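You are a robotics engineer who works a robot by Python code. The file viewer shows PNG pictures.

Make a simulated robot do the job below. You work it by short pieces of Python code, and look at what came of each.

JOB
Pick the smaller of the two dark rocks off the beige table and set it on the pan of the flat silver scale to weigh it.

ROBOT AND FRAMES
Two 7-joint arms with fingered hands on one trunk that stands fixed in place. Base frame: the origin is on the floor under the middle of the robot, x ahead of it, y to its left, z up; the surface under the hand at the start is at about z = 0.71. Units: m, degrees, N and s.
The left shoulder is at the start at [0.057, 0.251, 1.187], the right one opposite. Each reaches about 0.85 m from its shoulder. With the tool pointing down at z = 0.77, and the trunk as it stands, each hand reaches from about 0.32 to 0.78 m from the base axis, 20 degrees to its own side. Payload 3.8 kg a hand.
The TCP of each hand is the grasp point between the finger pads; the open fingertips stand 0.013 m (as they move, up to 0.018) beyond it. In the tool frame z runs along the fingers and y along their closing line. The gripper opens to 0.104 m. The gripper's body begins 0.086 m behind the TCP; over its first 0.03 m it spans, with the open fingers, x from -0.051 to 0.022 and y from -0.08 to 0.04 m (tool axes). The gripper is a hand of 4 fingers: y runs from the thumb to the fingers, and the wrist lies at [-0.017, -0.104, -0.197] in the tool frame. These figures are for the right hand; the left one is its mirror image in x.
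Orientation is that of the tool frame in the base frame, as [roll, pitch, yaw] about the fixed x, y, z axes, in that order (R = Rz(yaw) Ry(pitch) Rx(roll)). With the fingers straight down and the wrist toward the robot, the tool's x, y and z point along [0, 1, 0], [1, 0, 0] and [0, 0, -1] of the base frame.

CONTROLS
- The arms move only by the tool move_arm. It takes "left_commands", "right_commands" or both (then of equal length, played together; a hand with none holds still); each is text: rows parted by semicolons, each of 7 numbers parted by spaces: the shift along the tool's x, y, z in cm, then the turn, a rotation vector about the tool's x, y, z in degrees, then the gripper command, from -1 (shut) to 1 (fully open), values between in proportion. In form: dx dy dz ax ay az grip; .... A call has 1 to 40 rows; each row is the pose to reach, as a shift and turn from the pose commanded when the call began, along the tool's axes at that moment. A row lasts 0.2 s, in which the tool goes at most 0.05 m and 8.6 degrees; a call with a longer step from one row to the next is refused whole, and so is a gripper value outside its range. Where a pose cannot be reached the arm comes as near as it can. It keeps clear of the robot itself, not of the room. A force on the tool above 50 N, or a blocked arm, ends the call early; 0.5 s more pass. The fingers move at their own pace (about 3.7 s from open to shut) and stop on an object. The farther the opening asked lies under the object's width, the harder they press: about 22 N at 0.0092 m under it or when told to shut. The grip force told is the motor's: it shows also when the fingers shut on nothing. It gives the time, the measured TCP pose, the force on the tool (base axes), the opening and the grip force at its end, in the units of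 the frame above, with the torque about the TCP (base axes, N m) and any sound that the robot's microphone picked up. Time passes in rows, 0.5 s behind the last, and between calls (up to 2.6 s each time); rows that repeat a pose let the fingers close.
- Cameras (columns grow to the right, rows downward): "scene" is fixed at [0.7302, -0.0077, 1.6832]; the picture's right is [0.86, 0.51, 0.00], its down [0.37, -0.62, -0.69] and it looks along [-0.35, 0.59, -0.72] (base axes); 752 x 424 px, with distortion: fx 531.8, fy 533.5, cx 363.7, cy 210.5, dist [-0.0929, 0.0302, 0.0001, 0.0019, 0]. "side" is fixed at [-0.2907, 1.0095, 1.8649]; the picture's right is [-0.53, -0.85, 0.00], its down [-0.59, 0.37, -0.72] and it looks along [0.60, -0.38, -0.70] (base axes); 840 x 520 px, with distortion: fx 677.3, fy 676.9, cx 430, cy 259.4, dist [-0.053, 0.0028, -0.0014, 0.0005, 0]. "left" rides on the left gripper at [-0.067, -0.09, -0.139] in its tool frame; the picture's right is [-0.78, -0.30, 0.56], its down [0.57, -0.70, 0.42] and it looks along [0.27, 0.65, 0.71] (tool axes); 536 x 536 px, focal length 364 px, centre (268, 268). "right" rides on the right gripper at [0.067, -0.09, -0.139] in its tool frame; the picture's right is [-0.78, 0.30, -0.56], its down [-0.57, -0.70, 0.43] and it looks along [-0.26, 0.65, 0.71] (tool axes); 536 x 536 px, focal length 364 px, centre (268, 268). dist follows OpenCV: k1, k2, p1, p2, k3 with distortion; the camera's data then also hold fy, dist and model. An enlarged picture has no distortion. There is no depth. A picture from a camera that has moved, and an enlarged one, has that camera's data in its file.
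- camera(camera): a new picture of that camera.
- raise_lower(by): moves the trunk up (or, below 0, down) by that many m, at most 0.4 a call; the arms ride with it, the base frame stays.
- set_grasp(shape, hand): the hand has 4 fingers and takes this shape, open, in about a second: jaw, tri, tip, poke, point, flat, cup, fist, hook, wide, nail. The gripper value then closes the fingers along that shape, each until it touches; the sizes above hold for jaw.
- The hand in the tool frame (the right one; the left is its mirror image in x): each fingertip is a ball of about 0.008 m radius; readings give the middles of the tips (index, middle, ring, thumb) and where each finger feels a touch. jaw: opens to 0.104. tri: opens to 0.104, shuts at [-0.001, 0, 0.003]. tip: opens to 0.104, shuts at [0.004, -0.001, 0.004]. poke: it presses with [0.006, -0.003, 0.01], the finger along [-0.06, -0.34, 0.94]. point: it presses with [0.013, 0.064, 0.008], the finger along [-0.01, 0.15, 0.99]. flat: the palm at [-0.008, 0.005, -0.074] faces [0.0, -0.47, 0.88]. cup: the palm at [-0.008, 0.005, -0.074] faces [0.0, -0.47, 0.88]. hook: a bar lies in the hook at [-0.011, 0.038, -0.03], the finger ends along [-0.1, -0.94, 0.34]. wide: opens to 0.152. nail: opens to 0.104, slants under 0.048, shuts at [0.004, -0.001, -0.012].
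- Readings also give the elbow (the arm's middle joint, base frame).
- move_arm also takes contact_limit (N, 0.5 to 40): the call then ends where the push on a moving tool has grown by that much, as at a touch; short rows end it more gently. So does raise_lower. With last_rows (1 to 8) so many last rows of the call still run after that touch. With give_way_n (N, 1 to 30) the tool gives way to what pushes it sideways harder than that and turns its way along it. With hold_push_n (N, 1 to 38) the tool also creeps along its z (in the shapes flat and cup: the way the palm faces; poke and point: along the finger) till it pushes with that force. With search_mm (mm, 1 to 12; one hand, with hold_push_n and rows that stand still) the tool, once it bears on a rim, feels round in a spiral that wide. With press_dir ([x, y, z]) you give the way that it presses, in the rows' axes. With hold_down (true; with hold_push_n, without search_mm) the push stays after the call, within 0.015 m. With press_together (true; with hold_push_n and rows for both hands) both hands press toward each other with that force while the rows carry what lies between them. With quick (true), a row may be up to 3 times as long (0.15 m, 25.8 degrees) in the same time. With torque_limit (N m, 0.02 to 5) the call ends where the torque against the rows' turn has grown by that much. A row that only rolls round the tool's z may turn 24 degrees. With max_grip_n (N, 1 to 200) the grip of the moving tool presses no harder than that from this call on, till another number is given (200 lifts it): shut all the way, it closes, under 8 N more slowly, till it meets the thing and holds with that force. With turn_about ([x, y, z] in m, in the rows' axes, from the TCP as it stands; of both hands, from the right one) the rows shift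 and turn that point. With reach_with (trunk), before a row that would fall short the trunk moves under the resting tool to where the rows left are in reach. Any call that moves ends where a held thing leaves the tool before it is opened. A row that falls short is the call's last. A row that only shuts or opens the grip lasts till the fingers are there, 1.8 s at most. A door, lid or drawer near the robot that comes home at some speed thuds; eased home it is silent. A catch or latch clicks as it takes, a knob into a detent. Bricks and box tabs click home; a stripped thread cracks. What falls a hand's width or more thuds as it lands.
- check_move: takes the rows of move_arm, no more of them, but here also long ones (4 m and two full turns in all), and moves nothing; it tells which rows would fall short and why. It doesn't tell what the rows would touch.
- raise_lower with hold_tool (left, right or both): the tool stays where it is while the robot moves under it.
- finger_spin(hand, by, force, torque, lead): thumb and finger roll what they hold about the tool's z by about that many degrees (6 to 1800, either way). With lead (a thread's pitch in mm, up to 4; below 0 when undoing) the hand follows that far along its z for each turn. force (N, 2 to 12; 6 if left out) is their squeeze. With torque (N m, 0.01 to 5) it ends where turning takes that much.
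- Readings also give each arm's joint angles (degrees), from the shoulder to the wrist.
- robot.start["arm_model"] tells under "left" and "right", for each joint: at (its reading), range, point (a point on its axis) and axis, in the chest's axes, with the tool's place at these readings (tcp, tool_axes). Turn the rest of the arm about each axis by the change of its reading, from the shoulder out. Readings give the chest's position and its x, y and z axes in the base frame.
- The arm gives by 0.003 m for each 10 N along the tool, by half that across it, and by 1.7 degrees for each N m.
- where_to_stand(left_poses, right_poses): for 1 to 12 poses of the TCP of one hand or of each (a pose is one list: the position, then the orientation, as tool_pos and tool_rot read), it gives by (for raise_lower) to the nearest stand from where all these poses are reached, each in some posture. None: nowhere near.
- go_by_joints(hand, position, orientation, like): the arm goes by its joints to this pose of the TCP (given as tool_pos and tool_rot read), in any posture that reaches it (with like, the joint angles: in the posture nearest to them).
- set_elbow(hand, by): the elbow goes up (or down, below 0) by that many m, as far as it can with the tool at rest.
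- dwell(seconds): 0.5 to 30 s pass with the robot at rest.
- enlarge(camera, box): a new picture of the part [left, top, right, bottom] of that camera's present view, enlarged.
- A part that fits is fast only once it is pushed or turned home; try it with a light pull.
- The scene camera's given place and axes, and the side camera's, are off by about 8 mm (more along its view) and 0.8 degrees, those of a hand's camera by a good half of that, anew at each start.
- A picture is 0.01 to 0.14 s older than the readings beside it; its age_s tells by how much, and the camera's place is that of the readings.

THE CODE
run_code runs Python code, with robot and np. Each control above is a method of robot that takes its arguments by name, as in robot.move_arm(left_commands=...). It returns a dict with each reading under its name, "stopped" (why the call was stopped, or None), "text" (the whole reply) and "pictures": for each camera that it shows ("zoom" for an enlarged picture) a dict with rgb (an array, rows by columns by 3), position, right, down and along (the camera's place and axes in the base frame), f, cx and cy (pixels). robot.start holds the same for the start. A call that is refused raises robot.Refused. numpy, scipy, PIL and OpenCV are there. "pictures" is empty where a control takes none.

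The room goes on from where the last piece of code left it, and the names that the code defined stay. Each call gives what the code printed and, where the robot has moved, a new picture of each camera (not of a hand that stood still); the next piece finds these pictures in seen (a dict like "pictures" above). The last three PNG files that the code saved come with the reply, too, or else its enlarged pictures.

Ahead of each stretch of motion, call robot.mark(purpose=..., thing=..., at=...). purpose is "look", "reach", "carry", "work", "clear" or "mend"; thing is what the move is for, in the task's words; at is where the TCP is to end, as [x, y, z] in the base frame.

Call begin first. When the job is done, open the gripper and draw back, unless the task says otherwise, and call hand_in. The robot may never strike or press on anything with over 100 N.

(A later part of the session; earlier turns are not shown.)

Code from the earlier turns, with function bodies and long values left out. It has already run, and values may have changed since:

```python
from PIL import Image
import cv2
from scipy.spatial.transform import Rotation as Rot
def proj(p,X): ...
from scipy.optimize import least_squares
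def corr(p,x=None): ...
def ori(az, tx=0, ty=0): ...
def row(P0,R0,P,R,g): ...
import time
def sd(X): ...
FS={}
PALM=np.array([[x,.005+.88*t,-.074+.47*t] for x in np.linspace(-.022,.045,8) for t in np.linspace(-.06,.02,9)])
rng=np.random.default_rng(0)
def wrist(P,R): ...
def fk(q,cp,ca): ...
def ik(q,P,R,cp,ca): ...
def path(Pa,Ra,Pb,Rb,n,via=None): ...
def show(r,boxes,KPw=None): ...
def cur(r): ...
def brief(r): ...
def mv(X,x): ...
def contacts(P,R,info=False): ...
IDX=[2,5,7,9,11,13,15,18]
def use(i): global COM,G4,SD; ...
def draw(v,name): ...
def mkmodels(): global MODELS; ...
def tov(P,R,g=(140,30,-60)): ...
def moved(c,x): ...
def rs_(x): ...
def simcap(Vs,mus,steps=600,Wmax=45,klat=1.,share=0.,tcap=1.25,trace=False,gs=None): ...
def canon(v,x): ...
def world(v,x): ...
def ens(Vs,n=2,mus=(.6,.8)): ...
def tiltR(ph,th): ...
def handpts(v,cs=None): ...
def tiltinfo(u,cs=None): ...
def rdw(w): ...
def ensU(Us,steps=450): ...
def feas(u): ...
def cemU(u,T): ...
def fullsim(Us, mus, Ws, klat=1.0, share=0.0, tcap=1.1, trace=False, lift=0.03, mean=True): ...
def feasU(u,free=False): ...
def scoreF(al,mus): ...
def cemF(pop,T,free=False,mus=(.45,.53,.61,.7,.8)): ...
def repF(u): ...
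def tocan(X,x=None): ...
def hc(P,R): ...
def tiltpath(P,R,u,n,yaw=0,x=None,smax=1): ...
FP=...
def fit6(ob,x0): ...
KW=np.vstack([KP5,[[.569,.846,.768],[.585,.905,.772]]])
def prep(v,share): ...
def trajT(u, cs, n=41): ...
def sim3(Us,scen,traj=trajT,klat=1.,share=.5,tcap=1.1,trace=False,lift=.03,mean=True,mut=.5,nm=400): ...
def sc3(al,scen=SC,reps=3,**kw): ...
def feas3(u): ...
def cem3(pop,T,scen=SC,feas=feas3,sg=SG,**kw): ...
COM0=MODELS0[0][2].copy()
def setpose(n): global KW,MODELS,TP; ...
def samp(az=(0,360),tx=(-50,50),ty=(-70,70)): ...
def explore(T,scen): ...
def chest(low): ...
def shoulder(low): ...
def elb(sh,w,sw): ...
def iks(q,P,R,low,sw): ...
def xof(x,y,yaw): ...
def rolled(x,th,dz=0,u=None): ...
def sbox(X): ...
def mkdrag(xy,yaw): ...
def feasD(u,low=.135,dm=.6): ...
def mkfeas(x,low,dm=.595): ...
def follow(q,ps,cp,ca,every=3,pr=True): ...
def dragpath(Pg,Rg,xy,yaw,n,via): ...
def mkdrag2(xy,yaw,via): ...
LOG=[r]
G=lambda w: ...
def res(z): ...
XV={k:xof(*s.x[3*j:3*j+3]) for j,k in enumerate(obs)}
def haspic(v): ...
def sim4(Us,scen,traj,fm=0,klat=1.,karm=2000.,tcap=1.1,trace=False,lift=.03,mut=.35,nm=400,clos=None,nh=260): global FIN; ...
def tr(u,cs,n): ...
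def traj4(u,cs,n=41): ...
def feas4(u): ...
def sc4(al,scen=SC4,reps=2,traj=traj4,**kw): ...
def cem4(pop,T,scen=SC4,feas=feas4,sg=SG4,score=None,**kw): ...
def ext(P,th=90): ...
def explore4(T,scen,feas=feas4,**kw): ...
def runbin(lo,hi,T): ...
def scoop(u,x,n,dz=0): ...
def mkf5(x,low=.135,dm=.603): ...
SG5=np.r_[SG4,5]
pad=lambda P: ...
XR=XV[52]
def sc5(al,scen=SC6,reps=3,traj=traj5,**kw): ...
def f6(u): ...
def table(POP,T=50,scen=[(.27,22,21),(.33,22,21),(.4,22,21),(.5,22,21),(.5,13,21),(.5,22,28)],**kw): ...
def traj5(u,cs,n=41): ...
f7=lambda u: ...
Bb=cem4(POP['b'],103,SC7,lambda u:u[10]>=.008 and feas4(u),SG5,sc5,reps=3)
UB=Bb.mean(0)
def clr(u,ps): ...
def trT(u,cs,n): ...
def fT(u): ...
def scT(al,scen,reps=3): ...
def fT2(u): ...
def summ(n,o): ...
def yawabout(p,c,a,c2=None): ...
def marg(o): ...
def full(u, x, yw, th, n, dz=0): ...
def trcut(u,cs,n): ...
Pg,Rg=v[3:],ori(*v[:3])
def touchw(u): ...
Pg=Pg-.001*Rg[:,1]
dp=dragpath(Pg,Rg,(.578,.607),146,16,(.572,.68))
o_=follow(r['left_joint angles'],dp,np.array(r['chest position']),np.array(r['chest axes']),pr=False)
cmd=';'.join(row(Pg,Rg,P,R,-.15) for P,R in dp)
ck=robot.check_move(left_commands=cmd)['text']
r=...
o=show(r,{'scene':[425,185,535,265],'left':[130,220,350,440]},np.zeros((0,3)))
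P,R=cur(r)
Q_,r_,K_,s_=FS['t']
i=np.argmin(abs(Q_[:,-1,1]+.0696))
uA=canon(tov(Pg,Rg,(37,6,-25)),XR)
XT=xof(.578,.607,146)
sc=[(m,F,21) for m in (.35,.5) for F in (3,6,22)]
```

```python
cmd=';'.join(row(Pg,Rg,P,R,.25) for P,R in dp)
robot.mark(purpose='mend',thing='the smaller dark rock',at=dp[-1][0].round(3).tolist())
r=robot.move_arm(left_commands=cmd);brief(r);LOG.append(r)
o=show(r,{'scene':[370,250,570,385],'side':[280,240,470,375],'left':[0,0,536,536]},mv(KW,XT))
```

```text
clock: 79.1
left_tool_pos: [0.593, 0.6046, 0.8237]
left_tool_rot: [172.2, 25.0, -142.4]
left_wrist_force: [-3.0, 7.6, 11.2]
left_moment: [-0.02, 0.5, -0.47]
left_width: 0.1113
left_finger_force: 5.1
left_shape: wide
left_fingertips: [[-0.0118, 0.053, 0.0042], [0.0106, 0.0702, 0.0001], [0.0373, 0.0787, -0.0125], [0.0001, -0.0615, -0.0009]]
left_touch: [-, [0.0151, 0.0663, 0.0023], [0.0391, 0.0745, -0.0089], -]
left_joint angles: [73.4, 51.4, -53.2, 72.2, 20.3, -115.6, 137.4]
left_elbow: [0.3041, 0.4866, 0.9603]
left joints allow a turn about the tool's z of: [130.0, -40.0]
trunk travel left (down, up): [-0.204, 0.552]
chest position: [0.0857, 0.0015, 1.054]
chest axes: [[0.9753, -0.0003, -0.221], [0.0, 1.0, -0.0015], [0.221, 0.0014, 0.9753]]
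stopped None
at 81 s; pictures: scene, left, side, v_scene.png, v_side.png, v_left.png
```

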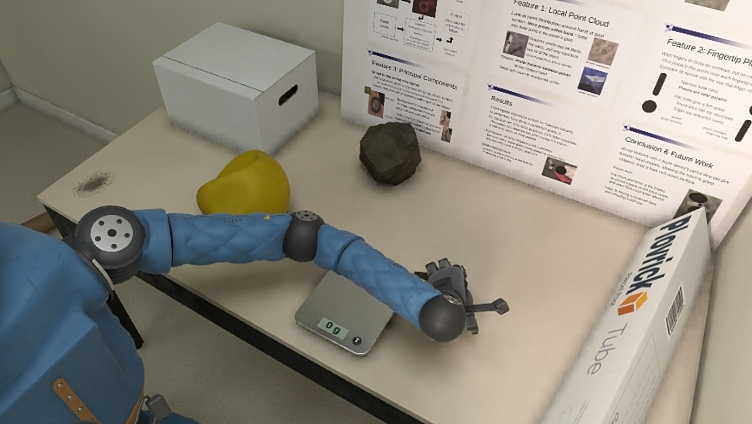

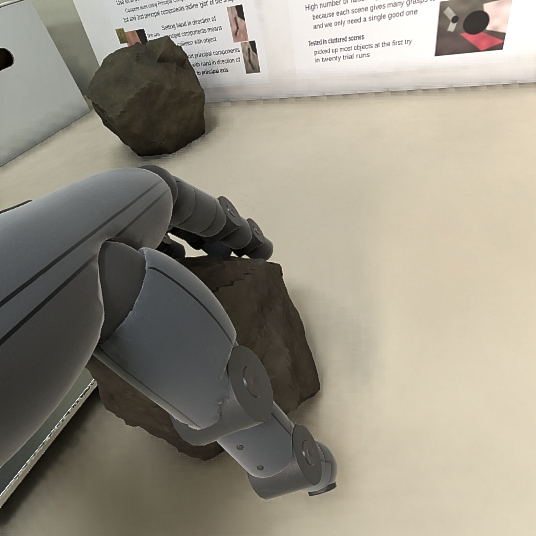

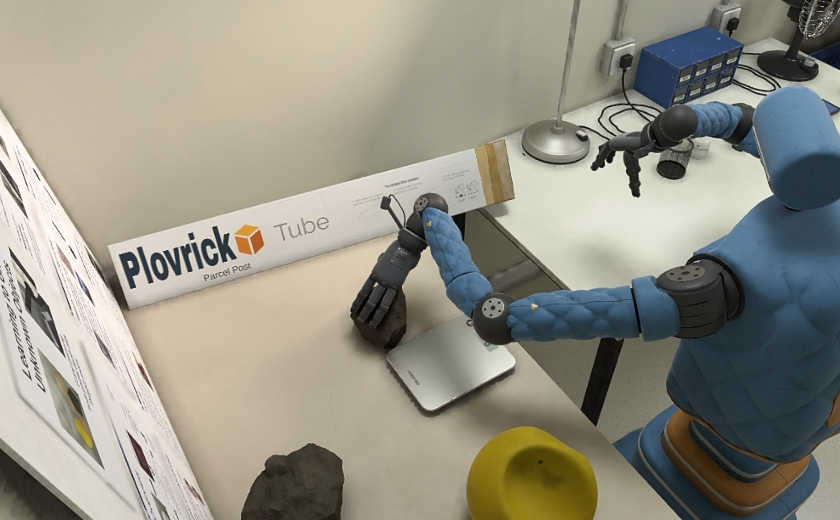

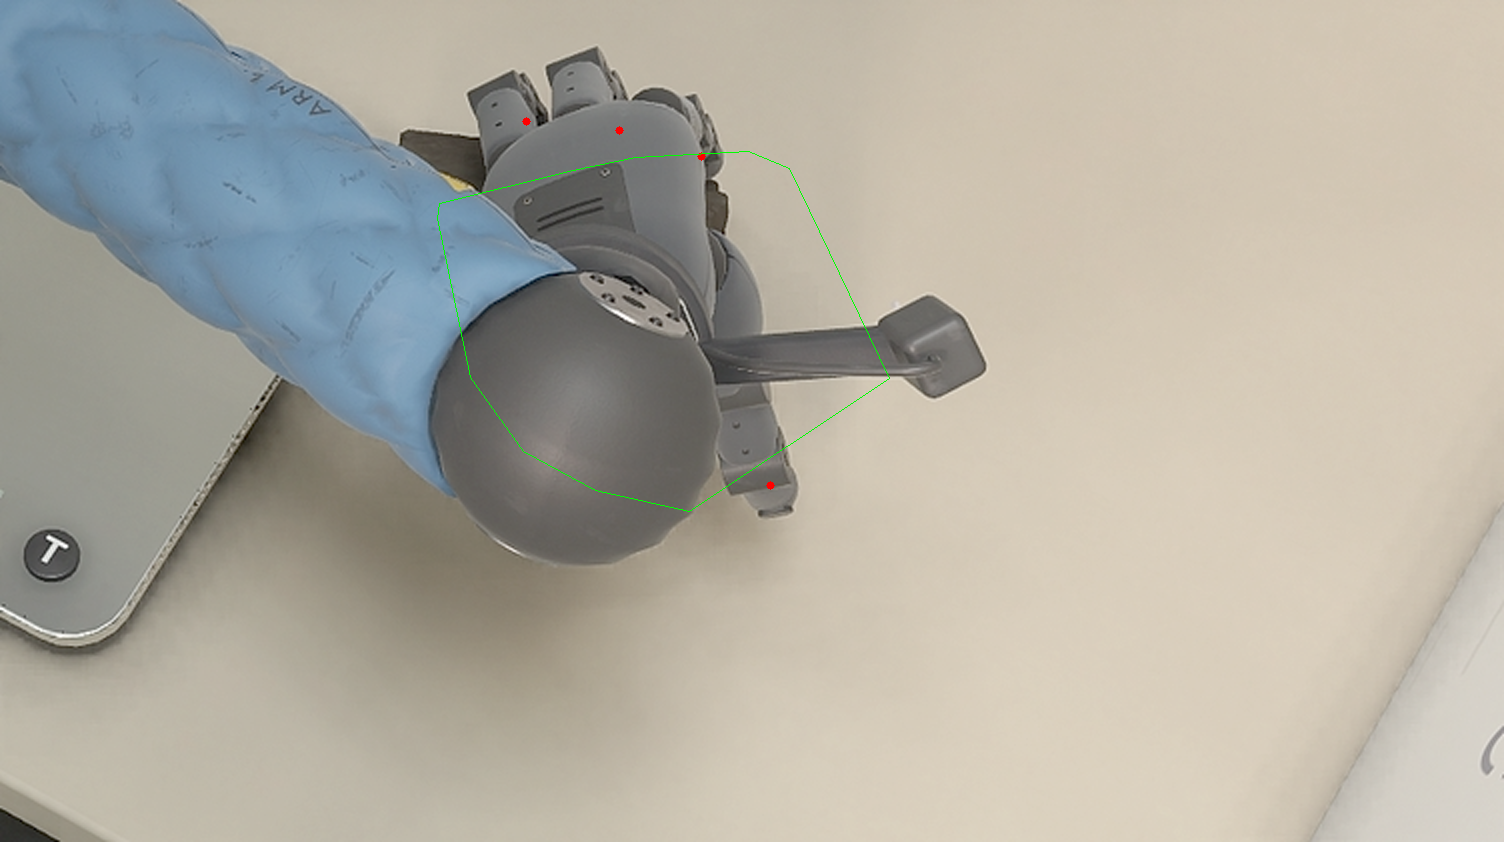

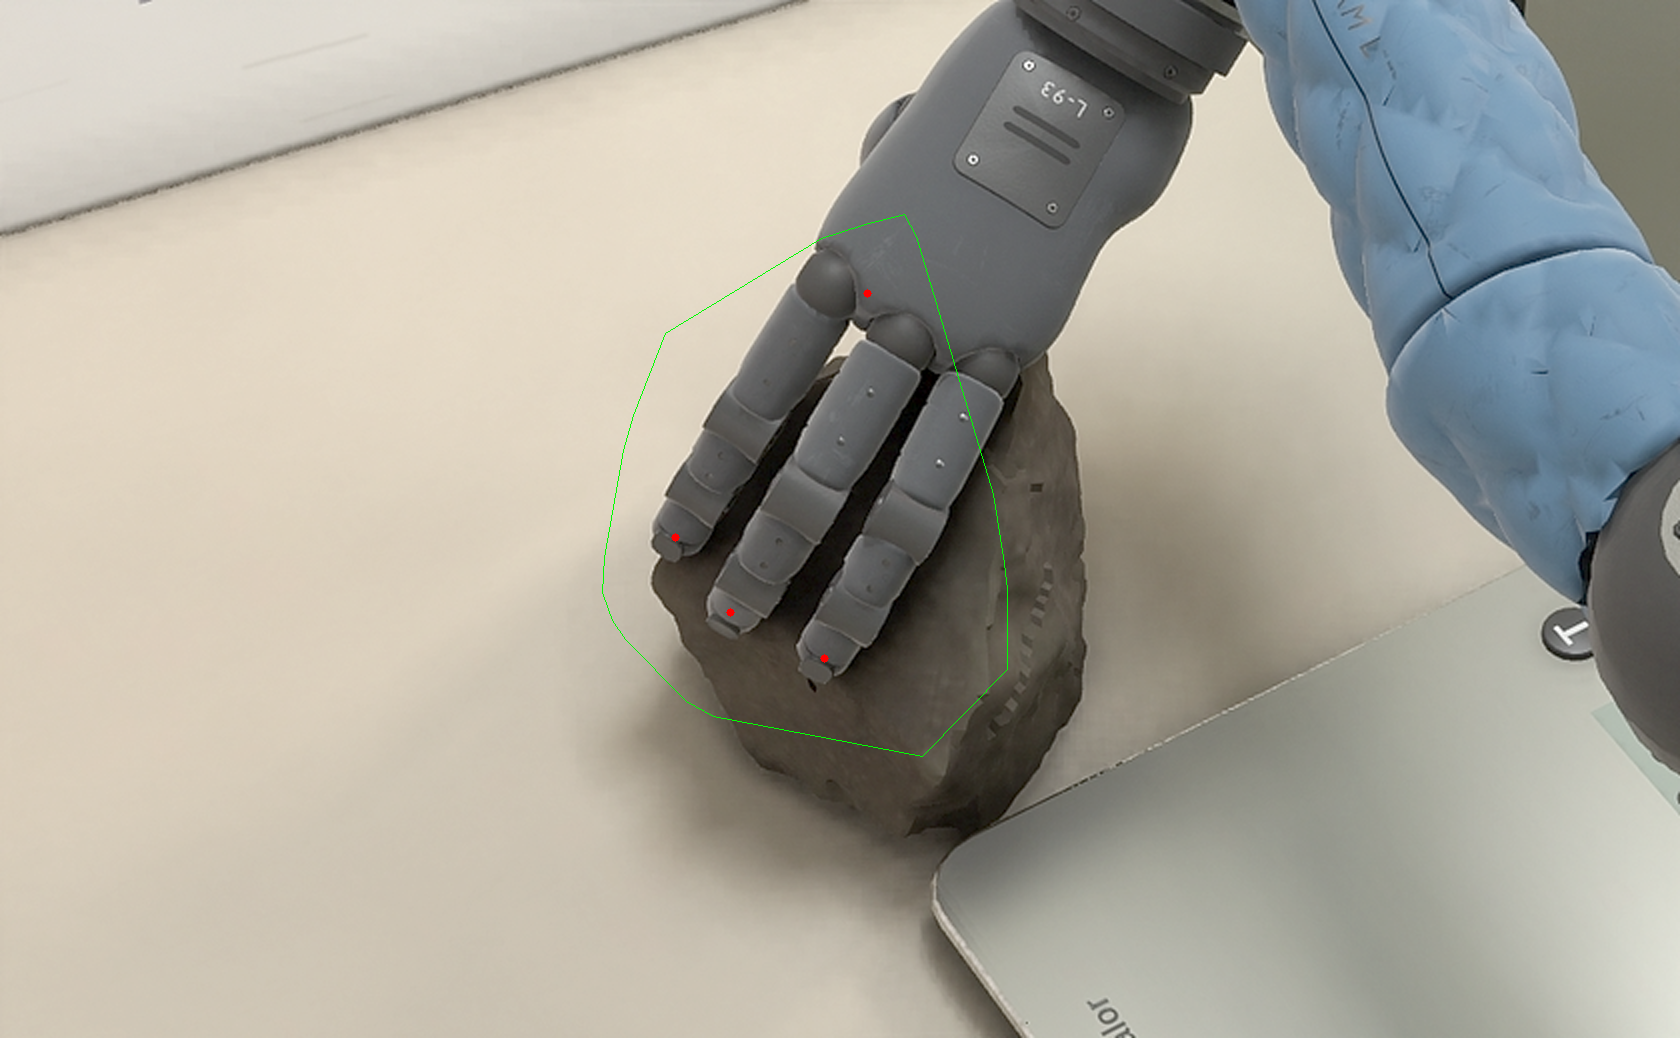

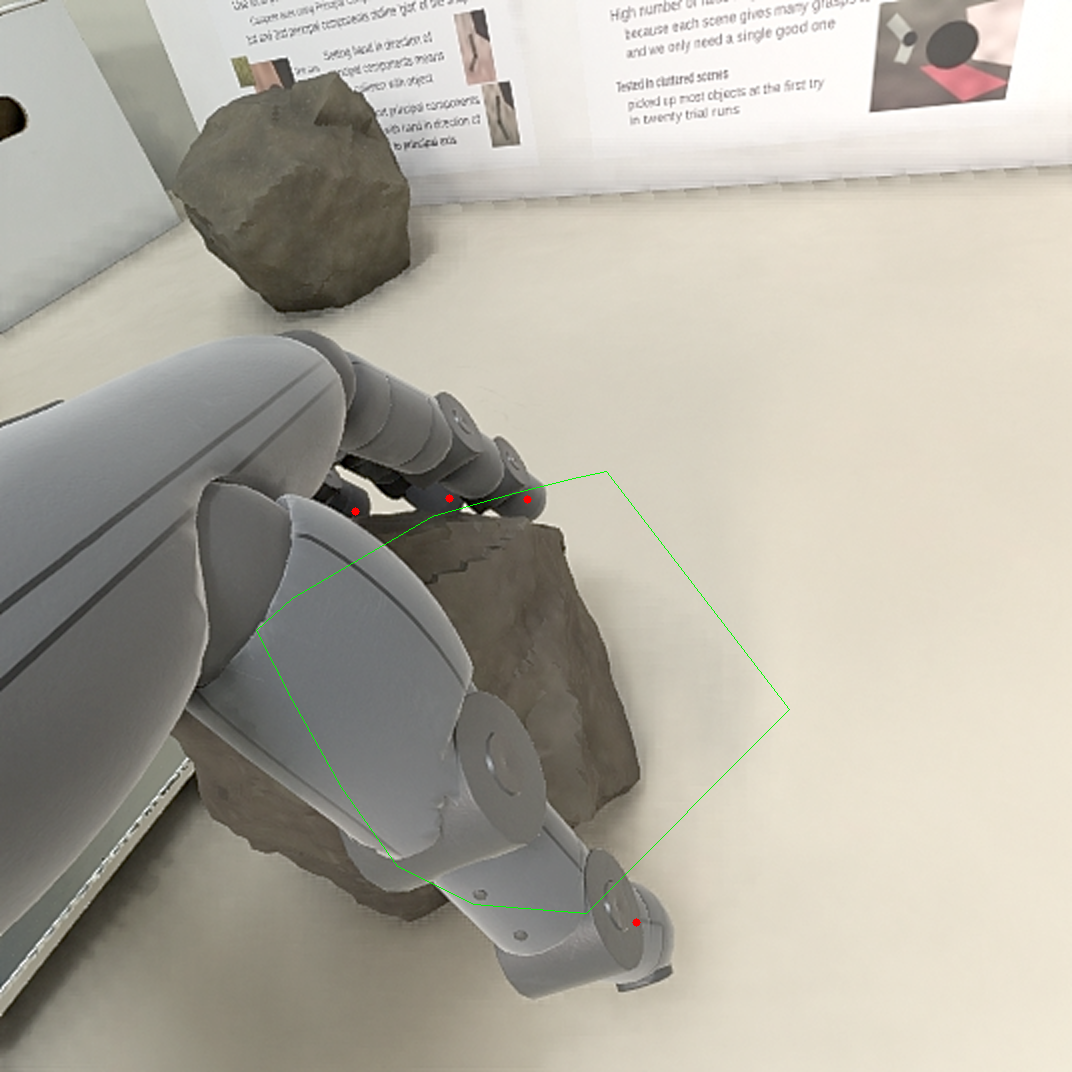

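```python
O81=o;cS,cD,cL=[corr(O81[k]) for k in ('scene','side','left')]
FP['fb']=[.514,.812,.767];FP['lb']=[.48,.886,.765];FP['fr']=[.564,.819,.813]
def fit3(ob,z0):
    s=least_squares(lambda z:np.concatenate([(proj(c,mv(np.array(FP[k]),xof(*z)))[0]-[u/2,v/2])/c['f']*np.linalg.norm(c['position']-np.r_[z[:2],.81])*1000 for c,u,v,k in ob]),z0,x_scale=[1,1,1000],loss='soft_l1');print(s.x,s.fun.round(1));return xof(*s.x)
XR=fit3([(cS,402,134,'right'),(cD,812,686,'hole2'),(cL,638,778,'fb'),(cL,408,920,'lb'),(cD,651,580,'fr')],[.55,.61,125]);XV[81]=XR
print('gap to scale',sbox(mv(KW,XR)).min(),canon(tov(*cur(r),(130,6,-25)),XR))
o=show(r,{'side':[280,240,470,375],'left':[0,0,536,536]},mv(KW,XR))
im=[np.hstack([cv2.resize(s_[k]['rgb'][y:y+130,x:x+150],None,fx=4,fy=4,interpolation=cv2.INTER_CUBIC) for s_ in (robot.start['pictures'],seen)]) for k,x,y in (('side',378,300),('scene',280,240))];Image.fromarray(np.vstack(im)).save('b.png')
```

```text
[  0.5489   0.5964 123.6203] [ 0.7 -0.3 -0.2 -1.1 -0.3 -9.9 -0.   0.3  2.2  0.1]
gap to scale 0.012180148383332076 [  7.293    7.0653 -25.2046   0.5087   0.8306   0.8237]
at 84 s; pictures: v_side.png, v_left.png, b.png
```

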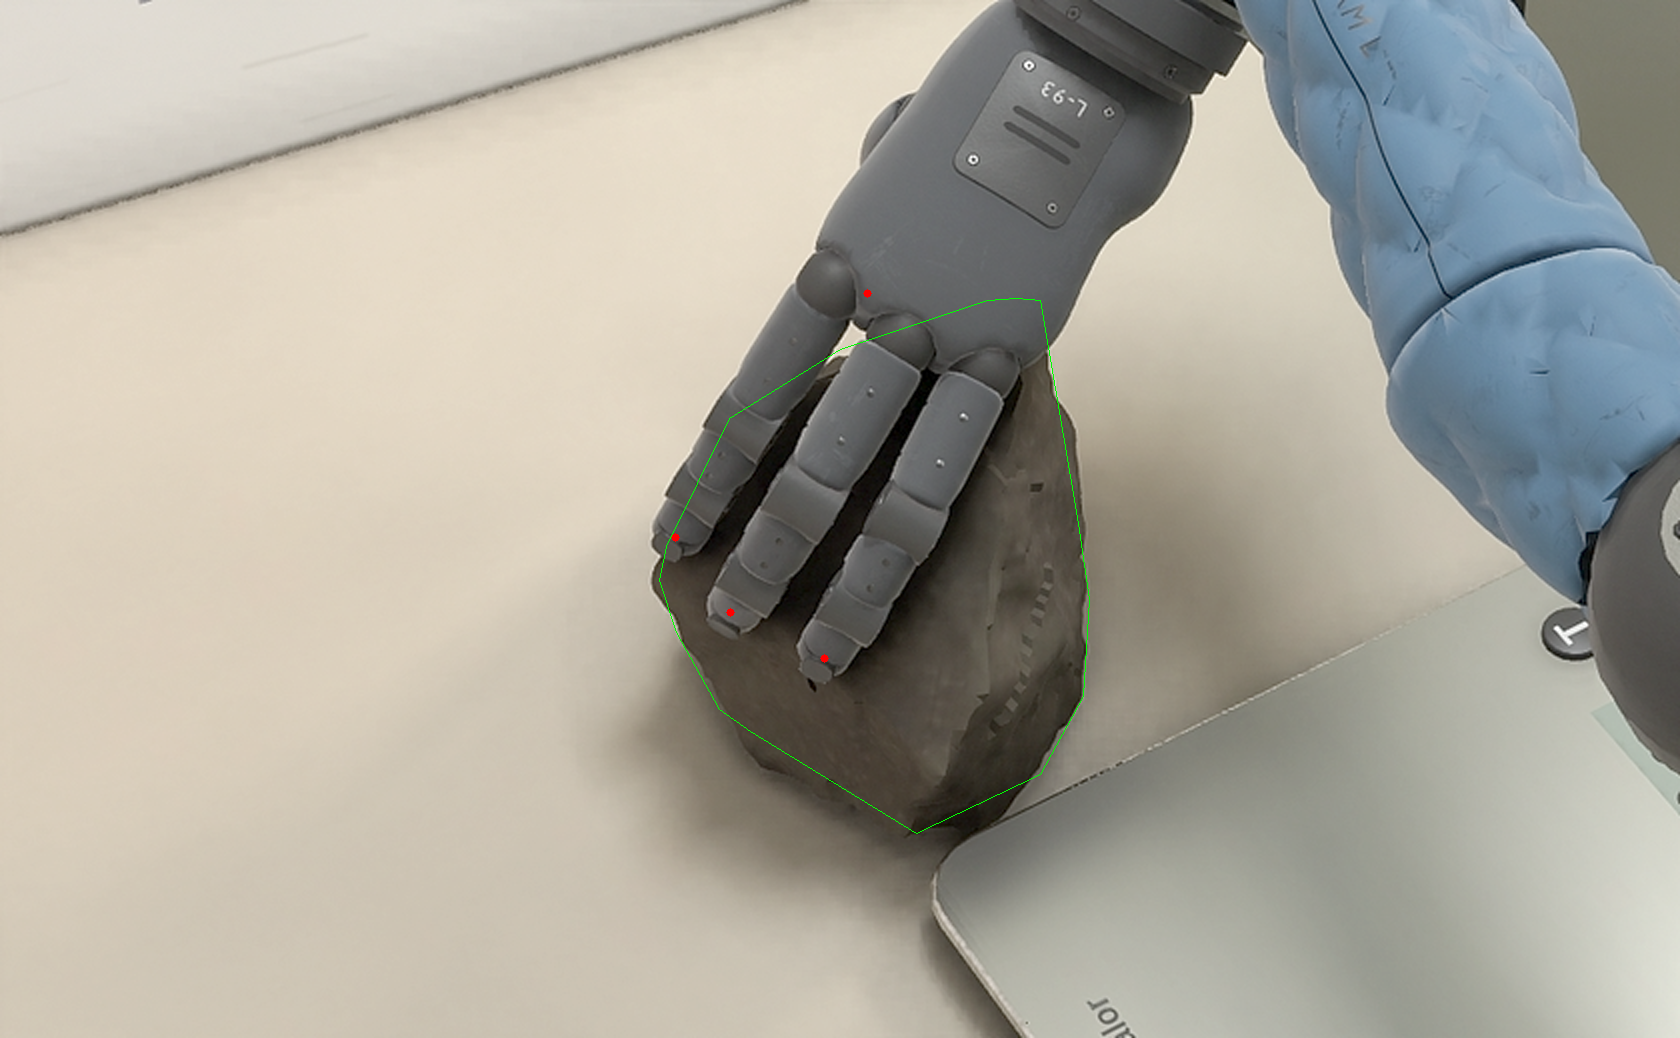

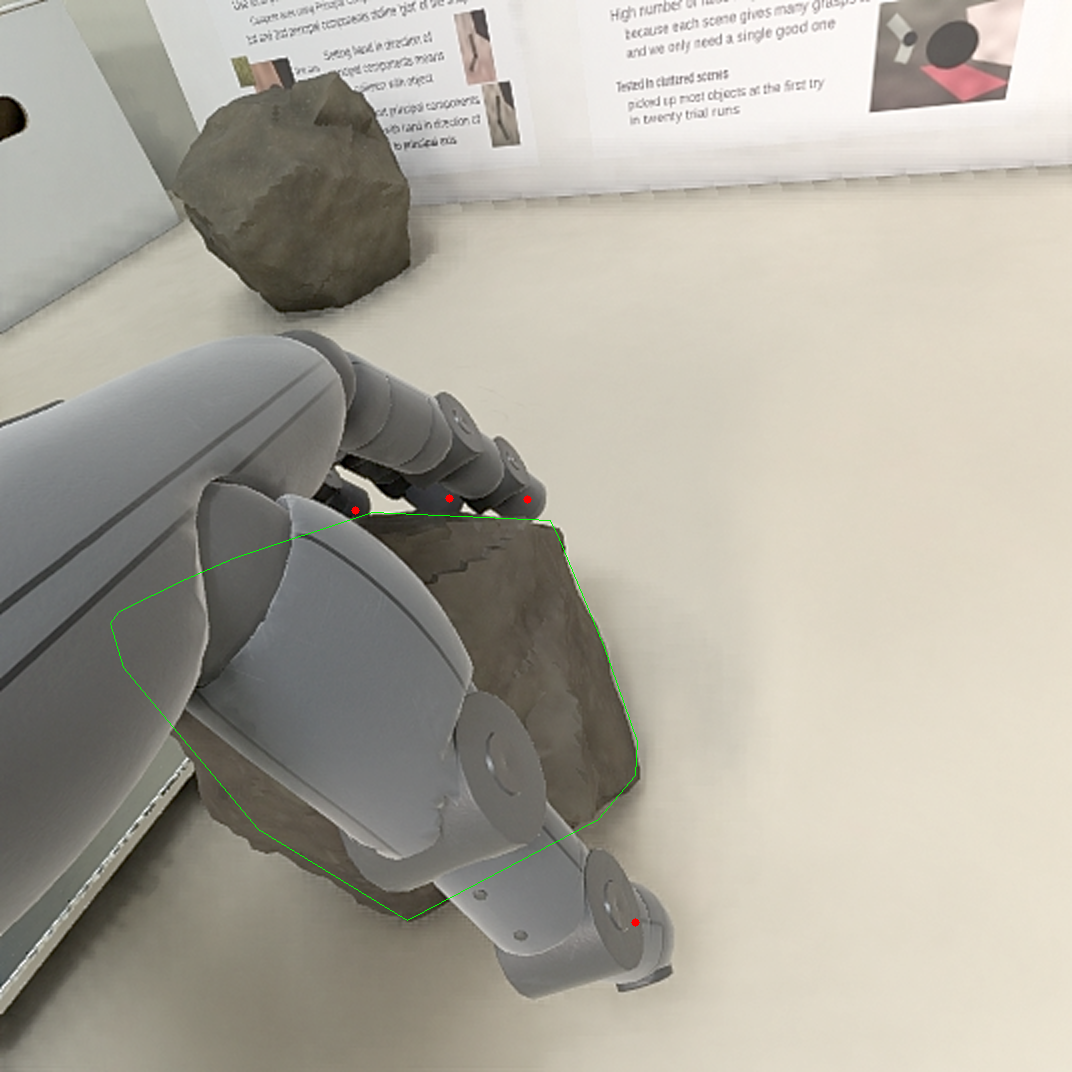

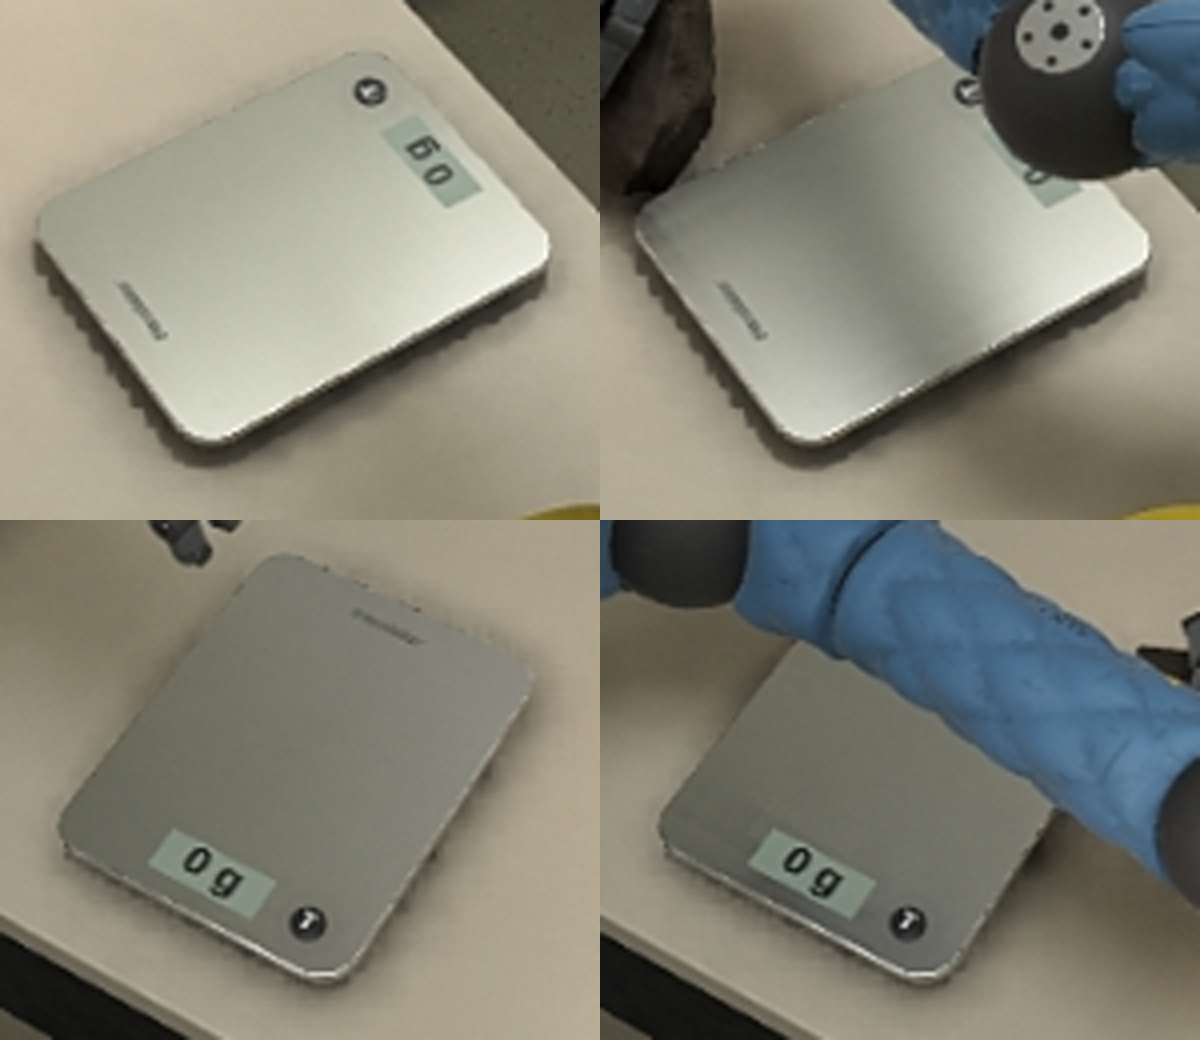

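```python
P0,R0=cur(r);q0=np.array(r['left_joint angles']);c0=mv(COM,XR);y0=np.degrees(XR[5])
def turnrows(u,x0,tg,n,via):
    c0=mv(COM,x0);out=[]
    for s in np.linspace(0,1,n+1)[1:]:
        c=(1-s)**2*c0[:2]+2*s*(1-s)*np.array(via)+s*s*np.array(tg[:2]);v=world(u[:6],xof(*c,np.degrees(x0[5])+(tg[2]-np.degrees(x0[5]))*s));out.append((v[3:],ori(*v[:3])))
    return out
def swv(q,cp,ca):
    Pj=fk(q,cp,ca)[2];sh,e,w=Pj[1],Pj[3],wrist(*fk(q,cp,ca)[:2]);u=(w-sh)/np.linalg.norm(w-sh);o=np.cross([0,0,1],u);o/=np.linalg.norm(o);return np.degrees(np.arctan2((e-sh)@o,(e-sh)@np.cross(o,u)))
low=.055;q=q0
for l in np.linspace(.135,low,4): cp,ca=chest(l);q=ik(q,P0+[0,0,.145-l],R0,cp,ca)[0]
pb=scoop(UB,XR,2)[0];pa=path(P0+[0,0,.145-low],R0,pb[0]-.02*pb[1][:,2],pb[1],16,via=pb[0]-.07*pb[1][:,2]+[0,0,.02]);print(np.degrees(Rot.from_matrix(R0.T@pb[1]).magnitude()),np.min([hc(*p) for p in pa],0),hc(*pb))
qb=summ('regrip',follow(q,pa+[pb],cp,ca,pr=False));print(swv(qb,cp,ca))
for sw in (None,40,15):
  for tg,yw in (((.58,.64,195),25),((.58,.66,210),15),((.585,.62,200),15)):
    cp,ca=chest(low);q=qb if sw is None else iks(qb,*pb,low,sw)[0];print(sw,tg,yw)
    ya=turnrows(UB,XR,tg,10,(.585,.60));sp=full(UB,xof(*tg),yw,85,12)
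    q=summ('yaw',follow(q,ya,cp,ca,pr=False));q=summ('roll',follow(q,sp,cp,ca,pr=False));print('     ',clr(UB,ya+sp),'swivel',round(swv(q,cp,ca)),wrist(*sp[-1]).round(3))
```

```text
99.36483395014717 [0.022 0.022 0.022 0.028 0.052 0.023] [0.015, 0.013, 0.014, 0.023, 0.032, 0.011]
  regrip min [  46.   50.  -57.   42.   22. -110.   15.] max [ 74.  84. -41.  87. 118. -44. 134.] elbow z 1.042 ball 0.091 err 0.000 [0.18 0.54 1.04]
82.25011013424712
None (0.58, 0.64, 195) 25
  yaw    min [ 41.  72. -55.  55.  39. -52.  27.] max [ 46.  81. -41.  85. 118. -28. 157.] elbow z 1.049 ball 0.086 err 0.000 [0.15 0.56 1.07]
  roll   min [ 18.  68. -53.  49.  39. -52.  94.] max [ 46.  82. -19.  85. 164. -27. 157.] elbow z 1.011 ball 0.032 err 0.000 [0.12 0.55 1.01]
      scale: hand 0.049 rock 0.016  big 0.063 swivel 89 [0.337 0.725 0.903]
None (0.58, 0.66, 210) 15
  yaw    min [ 41.  71. -55.  57.  34. -65.  30.] max [ 49.  82. -41.  85. 118. -28. 168.] elbow z 1.049 ball 0.085 err 0.000 [0.17 0.55 1.05]
  roll   min [  4.  69. -51.  56.  34. -65.  95.] max [ 49.  85.  -6.  82. 164. -16. 170.] elbow z 1.011 ball 0.018 err 0.000 [0.1  0.55 1.01]
      scale: hand 0.045 rock 0.016  big 0.046 swivel 90 [0.316 0.72  0.903]
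None (0.585, 0.62, 200) 15
  yaw    min [ 41.  72. -55.  55.  35. -60.  28.] max [ 47.  81. -41.  88. 118. -28. 164.] elbow z 1.050 ball 0.085 err 0.000 [0.16 0.55 1.06]
  roll   min [ 17.  69. -52.  49.  35. -60.  93.] max [ 47.  83. -19.  88. 164. -24. 164.] elbow z 1.013 ball 0.032 err 0.000 [0.12 0.55 1.01]
      scale: hand 0.036 rock 0.016  big 0.071 swivel 90 [0.336 0.725 0.903]
40 (0.58, 0.64, 195) 25
  yaw    min [ 17.  45.   9.  55.  19. -71.  30.] max [ 33.  53.  13.  85.  77. -58. 121.] elbow z 0.920 ball 0.007 err 0.000 [0.15 0.48 0.92]
  roll   min [ 21.  38.  10.  49.  19. -70. 114.] max [ 32.  45.  51.  85.  70. -65. 121.] elbow z 0.920 ball 0.022 err 0.000 [0.19 0.47 0.92]
      scale: hand 0.049 rock 0.016  big 0.063 swivel 3 [0.337 0.725 0.903]
40 (0.58, 0.66, 210) 15
  yaw    min [ 16.  42.   7.  57.   7. -77.  33.] max [ 31.  53.  13.  85.  77. -58. 134.] elbow z 0.917 ball 0.005 err 0.000 [0.18 0.47 0.92]
  roll   min [ 23.  35.   7.  56.   7. -77. 118.] max [ 28.  42.  55.  82.  67. -63. 134.] elbow z 0.904 ball 0.028 err 0.000 [0.18 0.46 0.9 ]
      scale: hand 0.045 rock 0.016  big 0.046 swivel 2 [0.316 0.72  0.903]
40 (0.585, 0.62, 200) 15
  yaw    min [ 17.  42.   8.  55.  12. -75.  31.] max [ 32.  53.  13.  88.  77. -58. 128.] elbow z 0.911 ball 0.005 err 0.000 [0.16 0.47 0.91]
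  roll   min [ 23.  38.   8.  49.  12. -75. 112.] max [ 32.  42.  50.  88.  71. -69. 128.] elbow z 0.911 ball 0.026 err 0.000 [0.19 0.47 0.92]
      scale: hand 0.036 rock 0.016  big 0.071 swivel 4 [0.336 0.725 0.903]
15 (0.58, 0.64, 195) 25
  yaw    min [ 28.  24.  29.  55.   2. -83.  25.] max [ 39.  42.  33.  85.  54. -73.  96.] elbow z 0.876 ball 0.061 err 0.000 [0.21 0.4  0.88]
  roll   min [ 31.  24.  31.  49.   2. -80.  96.] max [ 47.  32.  75.  85.  40. -74. 105.] elbow z 0.876 ball 0.092 err 0.000 [0.24 0.44 0.93]
      scale: hand 0.049 rock 0.016  big 0.063 swivel -33 [0.337 0.725 0.903]
15 (0.58, 0.66, 210) 15
  yaw    min [ 28.  22.  30.  57. -13. -83.  27.] max [ 37.  42.  33.  85.  54. -73. 111.] elbow z 0.876 ball 0.058 err 0.000 [0.23 0.38 0.88]
  roll   min [ 35.  22.  30.  56. -13. -78. 108.] max [ 46.  29.  78.  82.  39. -76. 111.] elbow z 0.882 ball 0.084 err 0.000 [0.24 0.43 0.92]
      scale: hand 0.045 rock 0.016  big 0.046 swivel -34 [0.316 0.72  0.903]
15 (0.585, 0.62, 200) 15
  yaw    min [ 28.  20.  29.  55.  -6. -83.  26.] max [ 38.  42.  33.  88.  54. -74. 103.] elbow z 0.869 ball 0.061 err 0.000 [0.22 0.38 0.87]
  roll   min [ 32.  20.  29.  49.  -6. -82. 102.] max [ 47.  31.  75.  88.  41. -77. 104.] elbow z 0.869 ball 0.091 err 0.000 [0.24 0.44 0.93]
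      scale: hand 0.036 rock 0.016  big 0.071 swivel -32 [0.336 0.725 0.903]
at 84 s; pictures: none, as the robot has not moved
```

```python
TB=(.58,.64,200)
def trB(u,cs,n):
    n1=int(n*.36);w=u.copy();w[7]=85;w[13]=18;T2,p2=traj5(w,cs,n-n1);s=np.linspace(0,1,n1);dy=np.radians(TB[2])-XR[5]
    d=Rot.from_rotvec(XR[3:]).as_matrix().T@np.r_[np.array(TB[:2])-mv(COM0,XR)[:2],0];T1=Rot.from_rotvec(np.outer(s*dy,[0,0,1])).as_matrix();p1=np.outer(s,d)+p2[0]
    return np.concatenate([T1,T1[-1]@T2]),np.vstack([p1,d+p2@T1[-1].T])
shB=shoulder(.06)
def fB(u):
    v=world(u[:6],XR)
    if np.linalg.norm(wrist(v[3:],ori(*v[:3]))-shB)>.603 or u[10]<.012 or abs(u[12])>.035 or not feas4(u): return False
    X,rr=handpts(u);return (X[:,2]-rr).min()>.771
g=Bb.copy();g[:,9]=1.15;g[:,11]=.01;g[:,12]=-.022;sgB=SG5.copy();sgB[[7,13]]=0
SC8=[(.25,22,21),(.32,22,22),(.45,9,21)]
B2=cem4(g,100,SC8,fB,sgB,sc5,reps=3,traj=trB,nm=650);print(B2.round(3))
```

```text
[275.9904 -27.8099 -48.4988   0.5253   0.8699   0.8391 278.7637 105.9788  -0.0052   0.744    0.0217  -0.0046  -0.033  -19.9756] [0.   0.34 0.8 ]
[[275.894 -28.858 -48.002   0.525   0.87    0.838 278.02  105.979  -0.005   0.731   0.021  -0.005  -0.035 -19.976]
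 [277.238 -28.446 -46.645   0.525   0.87    0.84  281.63  105.979  -0.006   0.825   0.02   -0.006  -0.033 -19.976]
 [273.137 -28.327 -48.943   0.524   0.869   0.839 275.138 105.979  -0.005   0.77    0.021  -0.005  -0.029 -19.976]
 [275.512 -27.999 -48.898   0.524   0.871   0.839 280.827 105.979  -0.005   0.579   0.021  -0.007  -0.032 -19.976]
 [277.521 -26.098 -50.147   0.525   0.869   0.84  281.526 105.979  -0.004   0.688   0.025  -0.003  -0.035 -19.976]
 [276.642 -27.131 -48.357   0.527   0.87    0.839 275.442 105.979  -0.006   0.871   0.021  -0.002  -0.034 -19.976]]
at 84 s; pictures: none, as the robot has not moved
```

```python
B3=cem4(B2,100,SC8,fB,sgB,sc5,reps=5,traj=trB,nm=650);print(B3.round(3))
```

```text
[272.1092 -28.2014 -50.3002   0.5238   0.8685   0.838  272.2072 105.9788  -0.0058   1.0752   0.02    -0.0109  -0.0242 -19.9756] [0.28 0.55 0.67]
[[272.686 -27.461 -49.924   0.524   0.867   0.838 272.366 105.979  -0.007   1.228   0.02   -0.013  -0.027 -19.976]
 [273.903 -29.595 -48.21    0.523   0.869   0.839 274.551 105.979  -0.003   1.158   0.021  -0.014  -0.023 -19.976]
 [272.284 -28.11  -49.264   0.524   0.87    0.839 275.242 105.979  -0.005   0.987   0.021  -0.014  -0.023 -19.976]
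 [272.625 -29.033 -49.319   0.524   0.869   0.838 269.952 105.979  -0.006   0.845   0.021  -0.005  -0.02  -19.976]
 [272.682 -28.165 -50.114   0.524   0.869   0.839 271.669 105.979  -0.004   1.051   0.021  -0.008  -0.025 -19.976]
 [268.476 -26.845 -54.971   0.525   0.867   0.836 269.464 105.979  -0.008   1.181   0.017  -0.01   -0.027 -19.976]]
at 84 s; pictures: none, as the robot has not moved
```

```python
U3=B3.mean(0)
var=[('base',0,0),('x',3,-.005),('x',3,.005),('x',3,.01),('y',4,.005),('y',4,-.005),('z',5,.005),('z',5,-.003),('az',0,7),('az',0,-7),('c',10,-.008),('c',10,.022),('del',8,.006),('lat',12,.025),('k',9,-.4)]
al=[U3+np.eye(14)[i]*d for _,i,d in var]+[g.mean(0),B2.mean(0)];t=time.time();O_=[]
while time.time()-t<90: O_.append(sc5(al,[(.27,22,21),(.35,22,21),(.5,22,21),(.5,6,21)],reps=5,traj=trB,nm=800))
for v_,s_ in zip(var+['old','B2'],np.mean(O_,0)): print(v_,s_.round(2))
contacts(U3[3:6],ori(*U3[:3]),True);draw(U3[:6],'a.png');print(touchw(U3))
```

```text
('base', 0, 0) [0.17 0.6  0.86 0.26]
('x', 3, -0.005) [0.07 0.4  0.82 0.19]
('x', 3, 0.005) [0.1  0.41 0.55 0.12]
('x', 3, 0.01) [0.01 0.06 0.11 0.  ]
('y', 4, 0.005) [0.22 0.69 0.85 0.2 ]
('y', 4, -0.005) [0.09 0.27 0.65 0.11]
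('z', 5, 0.005) [0.   0.1  0.51 0.12]
('z', 5, -0.003) [0.24 0.73 0.86 0.16]
('az', 0, 7) [0.09 0.53 0.81 0.18]
('az', 0, -7) [0.07 0.28 0.59 0.05]
('c', 10, -0.008) [0.15 0.36 0.78 0.17]
('c', 10, 0.022) [0.07 0.5  0.84 0.26]
('del', 8, 0.006) [0.14 0.55 0.86 0.12]
('lat', 12, 0.025) [0.06 0.43 0.86 0.19]
('k', 9, -0.4) [0.11 0.45 0.85 0.11]
old [0.1  0.33 0.8  0.01]
B2 [0.22 0.66 0.86 0.12]
 palm 0.0304
  t [0.5244 0.9089 0.8623] [0.19 0.73 0.66] seg 16 ang 1.8 clear 0.025 table 0.091
  i [0.5161 0.8225 0.8147] [-0.18 -0.93  0.32] seg 18 ang 1.8 clear 0.014 table 0.040
  m [0.534  0.8167 0.7966] [-0.05 -0.97  0.22] seg 18 ang -8.8 clear 0.010 table 0.024
  r [0.5485 0.8218 0.7864] [ 0.49 -0.72 -0.49] seg 18 ang -9.5 clear 0.010 table 0.009
({'t': np.float64(0.05708391615184166), 'i': np.float64(0.05629490458367377), 'm': np.float64(0.07120950373630576), 'r': np.float64(0.07293959540283022)}, np.float64(0.10483612031183143))
at 84 s; pictures: a.png
```

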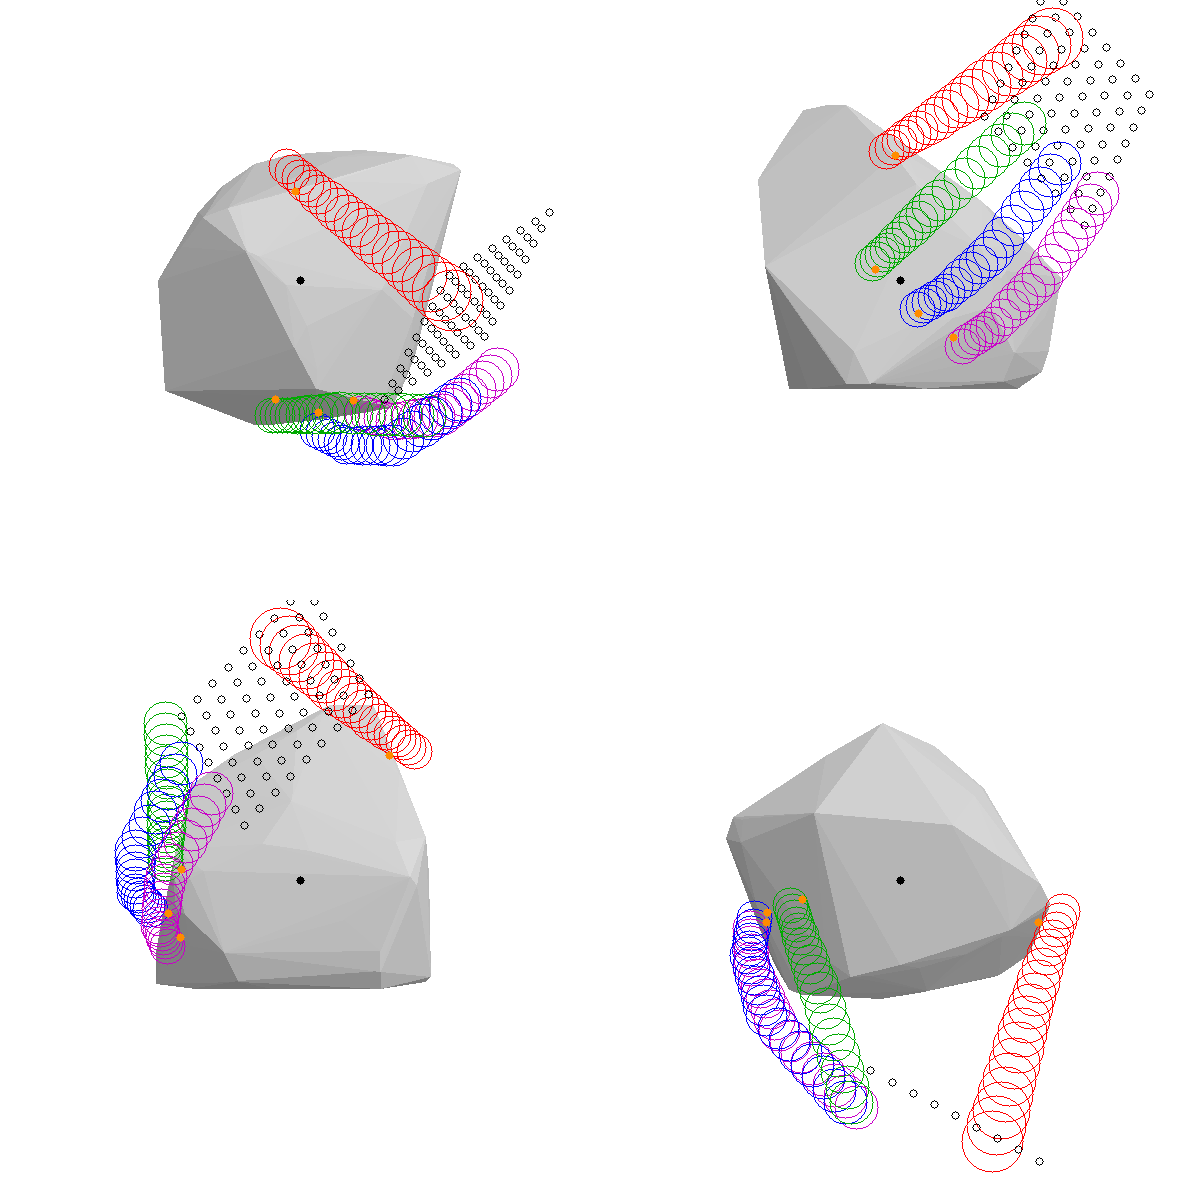

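```python
Q_,r_,K_,s_=FS['t'];FT_OLD=FS['t'];tt=np.linspace(0,1,19);Qn=Q_.copy()
for i in range(len(Q_)):
    a=Q_[i,-1]-Q_[i,0];n_=np.array([0,-a[2],a[1]]);n_/=np.linalg.norm(n_);n_*=-np.sign(n_[1]);Qn[i]=Q_[i,0]+np.outer(tt,a)+np.outer(np.interp(tt,[0,.5,.84,1],[0,-.0025,.002,0]),n_)
FS['t']=(Qn,np.interp(tt,[0,.3,.5,.84,1],[.013,.0125,.0095,.0078,.0072]),K_,s_);print(IDX)
OPEN=np.vstack([FS[k][0][0] for k in 'timr']+[PALM]);OPR=np.concatenate([FS[k][1] for k in 'timr']+[np.zeros(len(PALM))])
def sc6(al,scen,reps=4,traj=traj5,nz=1,**kw):
    O=[]
    for j,(i,k,fm,mt,tc) in enumerate(zip(rng.permutation(5)[:reps],rng.permutation([.4,.7,1,1,1.6]),rng.permutation([0,0,0,0,1]),rng.permutation([.27,.3,.3,.33,.42]),rng.permutation([.8,1.1,1.1,1.1,1.5]))):
        use(i);e=-e if j%2 else nz*np.r_[rng.normal(size=6)*[2,1.5,1.5,.003,.0025,.0025],0,0,rng.normal()*.002,np.zeros(len(al[0])-9)];sc=np.array(scen,float);sc[:,0]*=rng.uniform(.92,1.08);us=[]
        for u in al:
            u=u+e;R=ori(*u[:3])
            for _ in range(5):
                if contacts(u[3:6],R) is not None: break
                u[3:6]-=.002*R[:,2]
            us.append(u)
        d=sim4(us,sc,traj,fm,klat=k,mut=mt,tcap=tc,karm=rng.choice([1500,1500,3500]),lift=.04,nh=170,clos=1,**kw)
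        if (d<99).any(): d[FIN['ok']]+=10*(FIN['gn'].reshape(-1,len(sc))>.5)
        O.append(np.clip(1-d/35,0,1)**.5)
    use(0);return np.mean(O,0)
def trR(u,cs,n):
    w=u.copy();w[7]=88;w[13]=15;return traj5(w,cs,n)
sgB[10]=0;SC9=[(.3,22,21),(.4,22,23),(.45,11,21)]
seed=[U3,B2.mean(0),g.mean(0)]
for tx,dz,dy in ((-18,-.012,.002),(-12,-.018,.002),(-22,-.007,.003)):
    u=U3.copy();u[1]=tx;u[5]+=dz;u[4]+=dy;seed.append(u)
print([fB(u) for u in seed])
B4=cem4(seed,100,SC9,fB,sgB,sc6,reps=4,traj=trR);print(B4.round(3))
```

```text
[2, 5, 7, 9, 11, 13, 15, 18]
[np.True_, np.True_, np.True_, np.True_, np.True_, np.True_]
[272.1198 -21.3252 -57.6965   0.5303   0.869    0.8322 276.1681 105.9788  -0.0045   1.2801   0.02    -0.0041  -0.0206 -19.9756] [0.83 0.86 0.62]
[[273.755 -22.33  -56.546   0.531   0.868   0.831 278.463 105.979  -0.004   1.394   0.02   -0.006  -0.019 -19.976]
 [270.845 -19.584 -58.476   0.532   0.87    0.832 278.341 105.979  -0.004   1.277   0.02   -0.003  -0.024 -19.976]
 [274.095 -23.272 -56.229   0.529   0.868   0.833 276.86  105.979  -0.005   1.113   0.02   -0.005  -0.021 -19.976]
 [270.69  -22.07  -56.34    0.529   0.867   0.832 275.784 105.979  -0.005   1.198   0.02   -0.005  -0.023 -19.976]
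 [272.462 -21.619 -60.558   0.531   0.873   0.832 272.092 105.979  -0.004   1.56    0.02   -0.007  -0.018 -19.976]
 [270.871 -19.075 -58.029   0.53    0.868   0.833 275.468 105.979  -0.005   1.138   0.02   -0.     -0.018 -19.976]]
at 84 s; pictures: none, as the robot has not moved
```

```python
B5_=cem4(B4,104,SC9,fB,sgB,sc6,reps=4,traj=trR);print(B5_.round(3))
```

```text
[268.7953 -21.7479 -49.5587   0.5297   0.8719   0.8327 278.827  105.9788  -0.0061   1.0142   0.02     0.0028  -0.0269 -19.9756] [0.92 0.93 0.92]
[[268.905 -22.977 -50.702   0.528   0.873   0.834 280.6   105.979  -0.007   0.808   0.02    0.004  -0.025 -19.976]
 [270.507 -21.363 -50.467   0.529   0.872   0.833 279.321 105.979  -0.005   1.303   0.02    0.001  -0.027 -19.976]
 [266.587 -22.829 -50.849   0.53    0.874   0.833 280.507 105.979  -0.008   0.775   0.02    0.005  -0.032 -19.976]
 [268.788 -23.275 -49.97    0.528   0.873   0.834 280.276 105.979  -0.006   0.767   0.02    0.003  -0.024 -19.976]
 [269.101 -18.865 -46.834   0.532   0.87    0.831 275.55  105.979  -0.005   1.27    0.02    0.001  -0.026 -19.976]
 [268.883 -21.178 -48.531   0.531   0.87    0.831 276.707 105.979  -0.006   1.161   0.02    0.003  -0.027 -19.976]]
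at 84 s; pictures: none, as the robot has not moved
```

```python
B6=cem4(B5_,104,SC9,fB,sgB,sc6,reps=4,traj=trB,nm=600);print(B6.round(3))
```

```text
[267.7324 -22.9722 -52.166    0.5282   0.8726   0.834  275.0139 105.9788  -0.0065   0.8317   0.02    -0.0065  -0.0293 -19.9756] [0.9  0.93 0.77]
[[269.611 -22.722 -53.6     0.528   0.873   0.835 279.771 105.979  -0.007   0.707   0.02   -0.007  -0.031 -19.976]
 [266.468 -20.327 -55.351   0.53    0.872   0.834 275.563 105.979  -0.006   0.655   0.02   -0.006  -0.029 -19.976]
 [267.876 -22.97  -55.45    0.528   0.874   0.835 276.972 105.979  -0.008   0.753   0.02   -0.008  -0.033 -19.976]
 [265.611 -23.814 -54.514   0.528   0.873   0.833 274.171 105.979  -0.008   0.732   0.02   -0.008  -0.032 -19.976]
 [268.476 -24.806 -49.549   0.525   0.873   0.835 270.201 105.979  -0.007   1.284   0.02   -0.003  -0.023 -19.976]
 [268.352 -23.194 -44.532   0.531   0.871   0.833 273.406 105.979  -0.004   0.859   0.02   -0.006  -0.027 -19.976]]
at 84 s; pictures: none, as the robot has not moved
```

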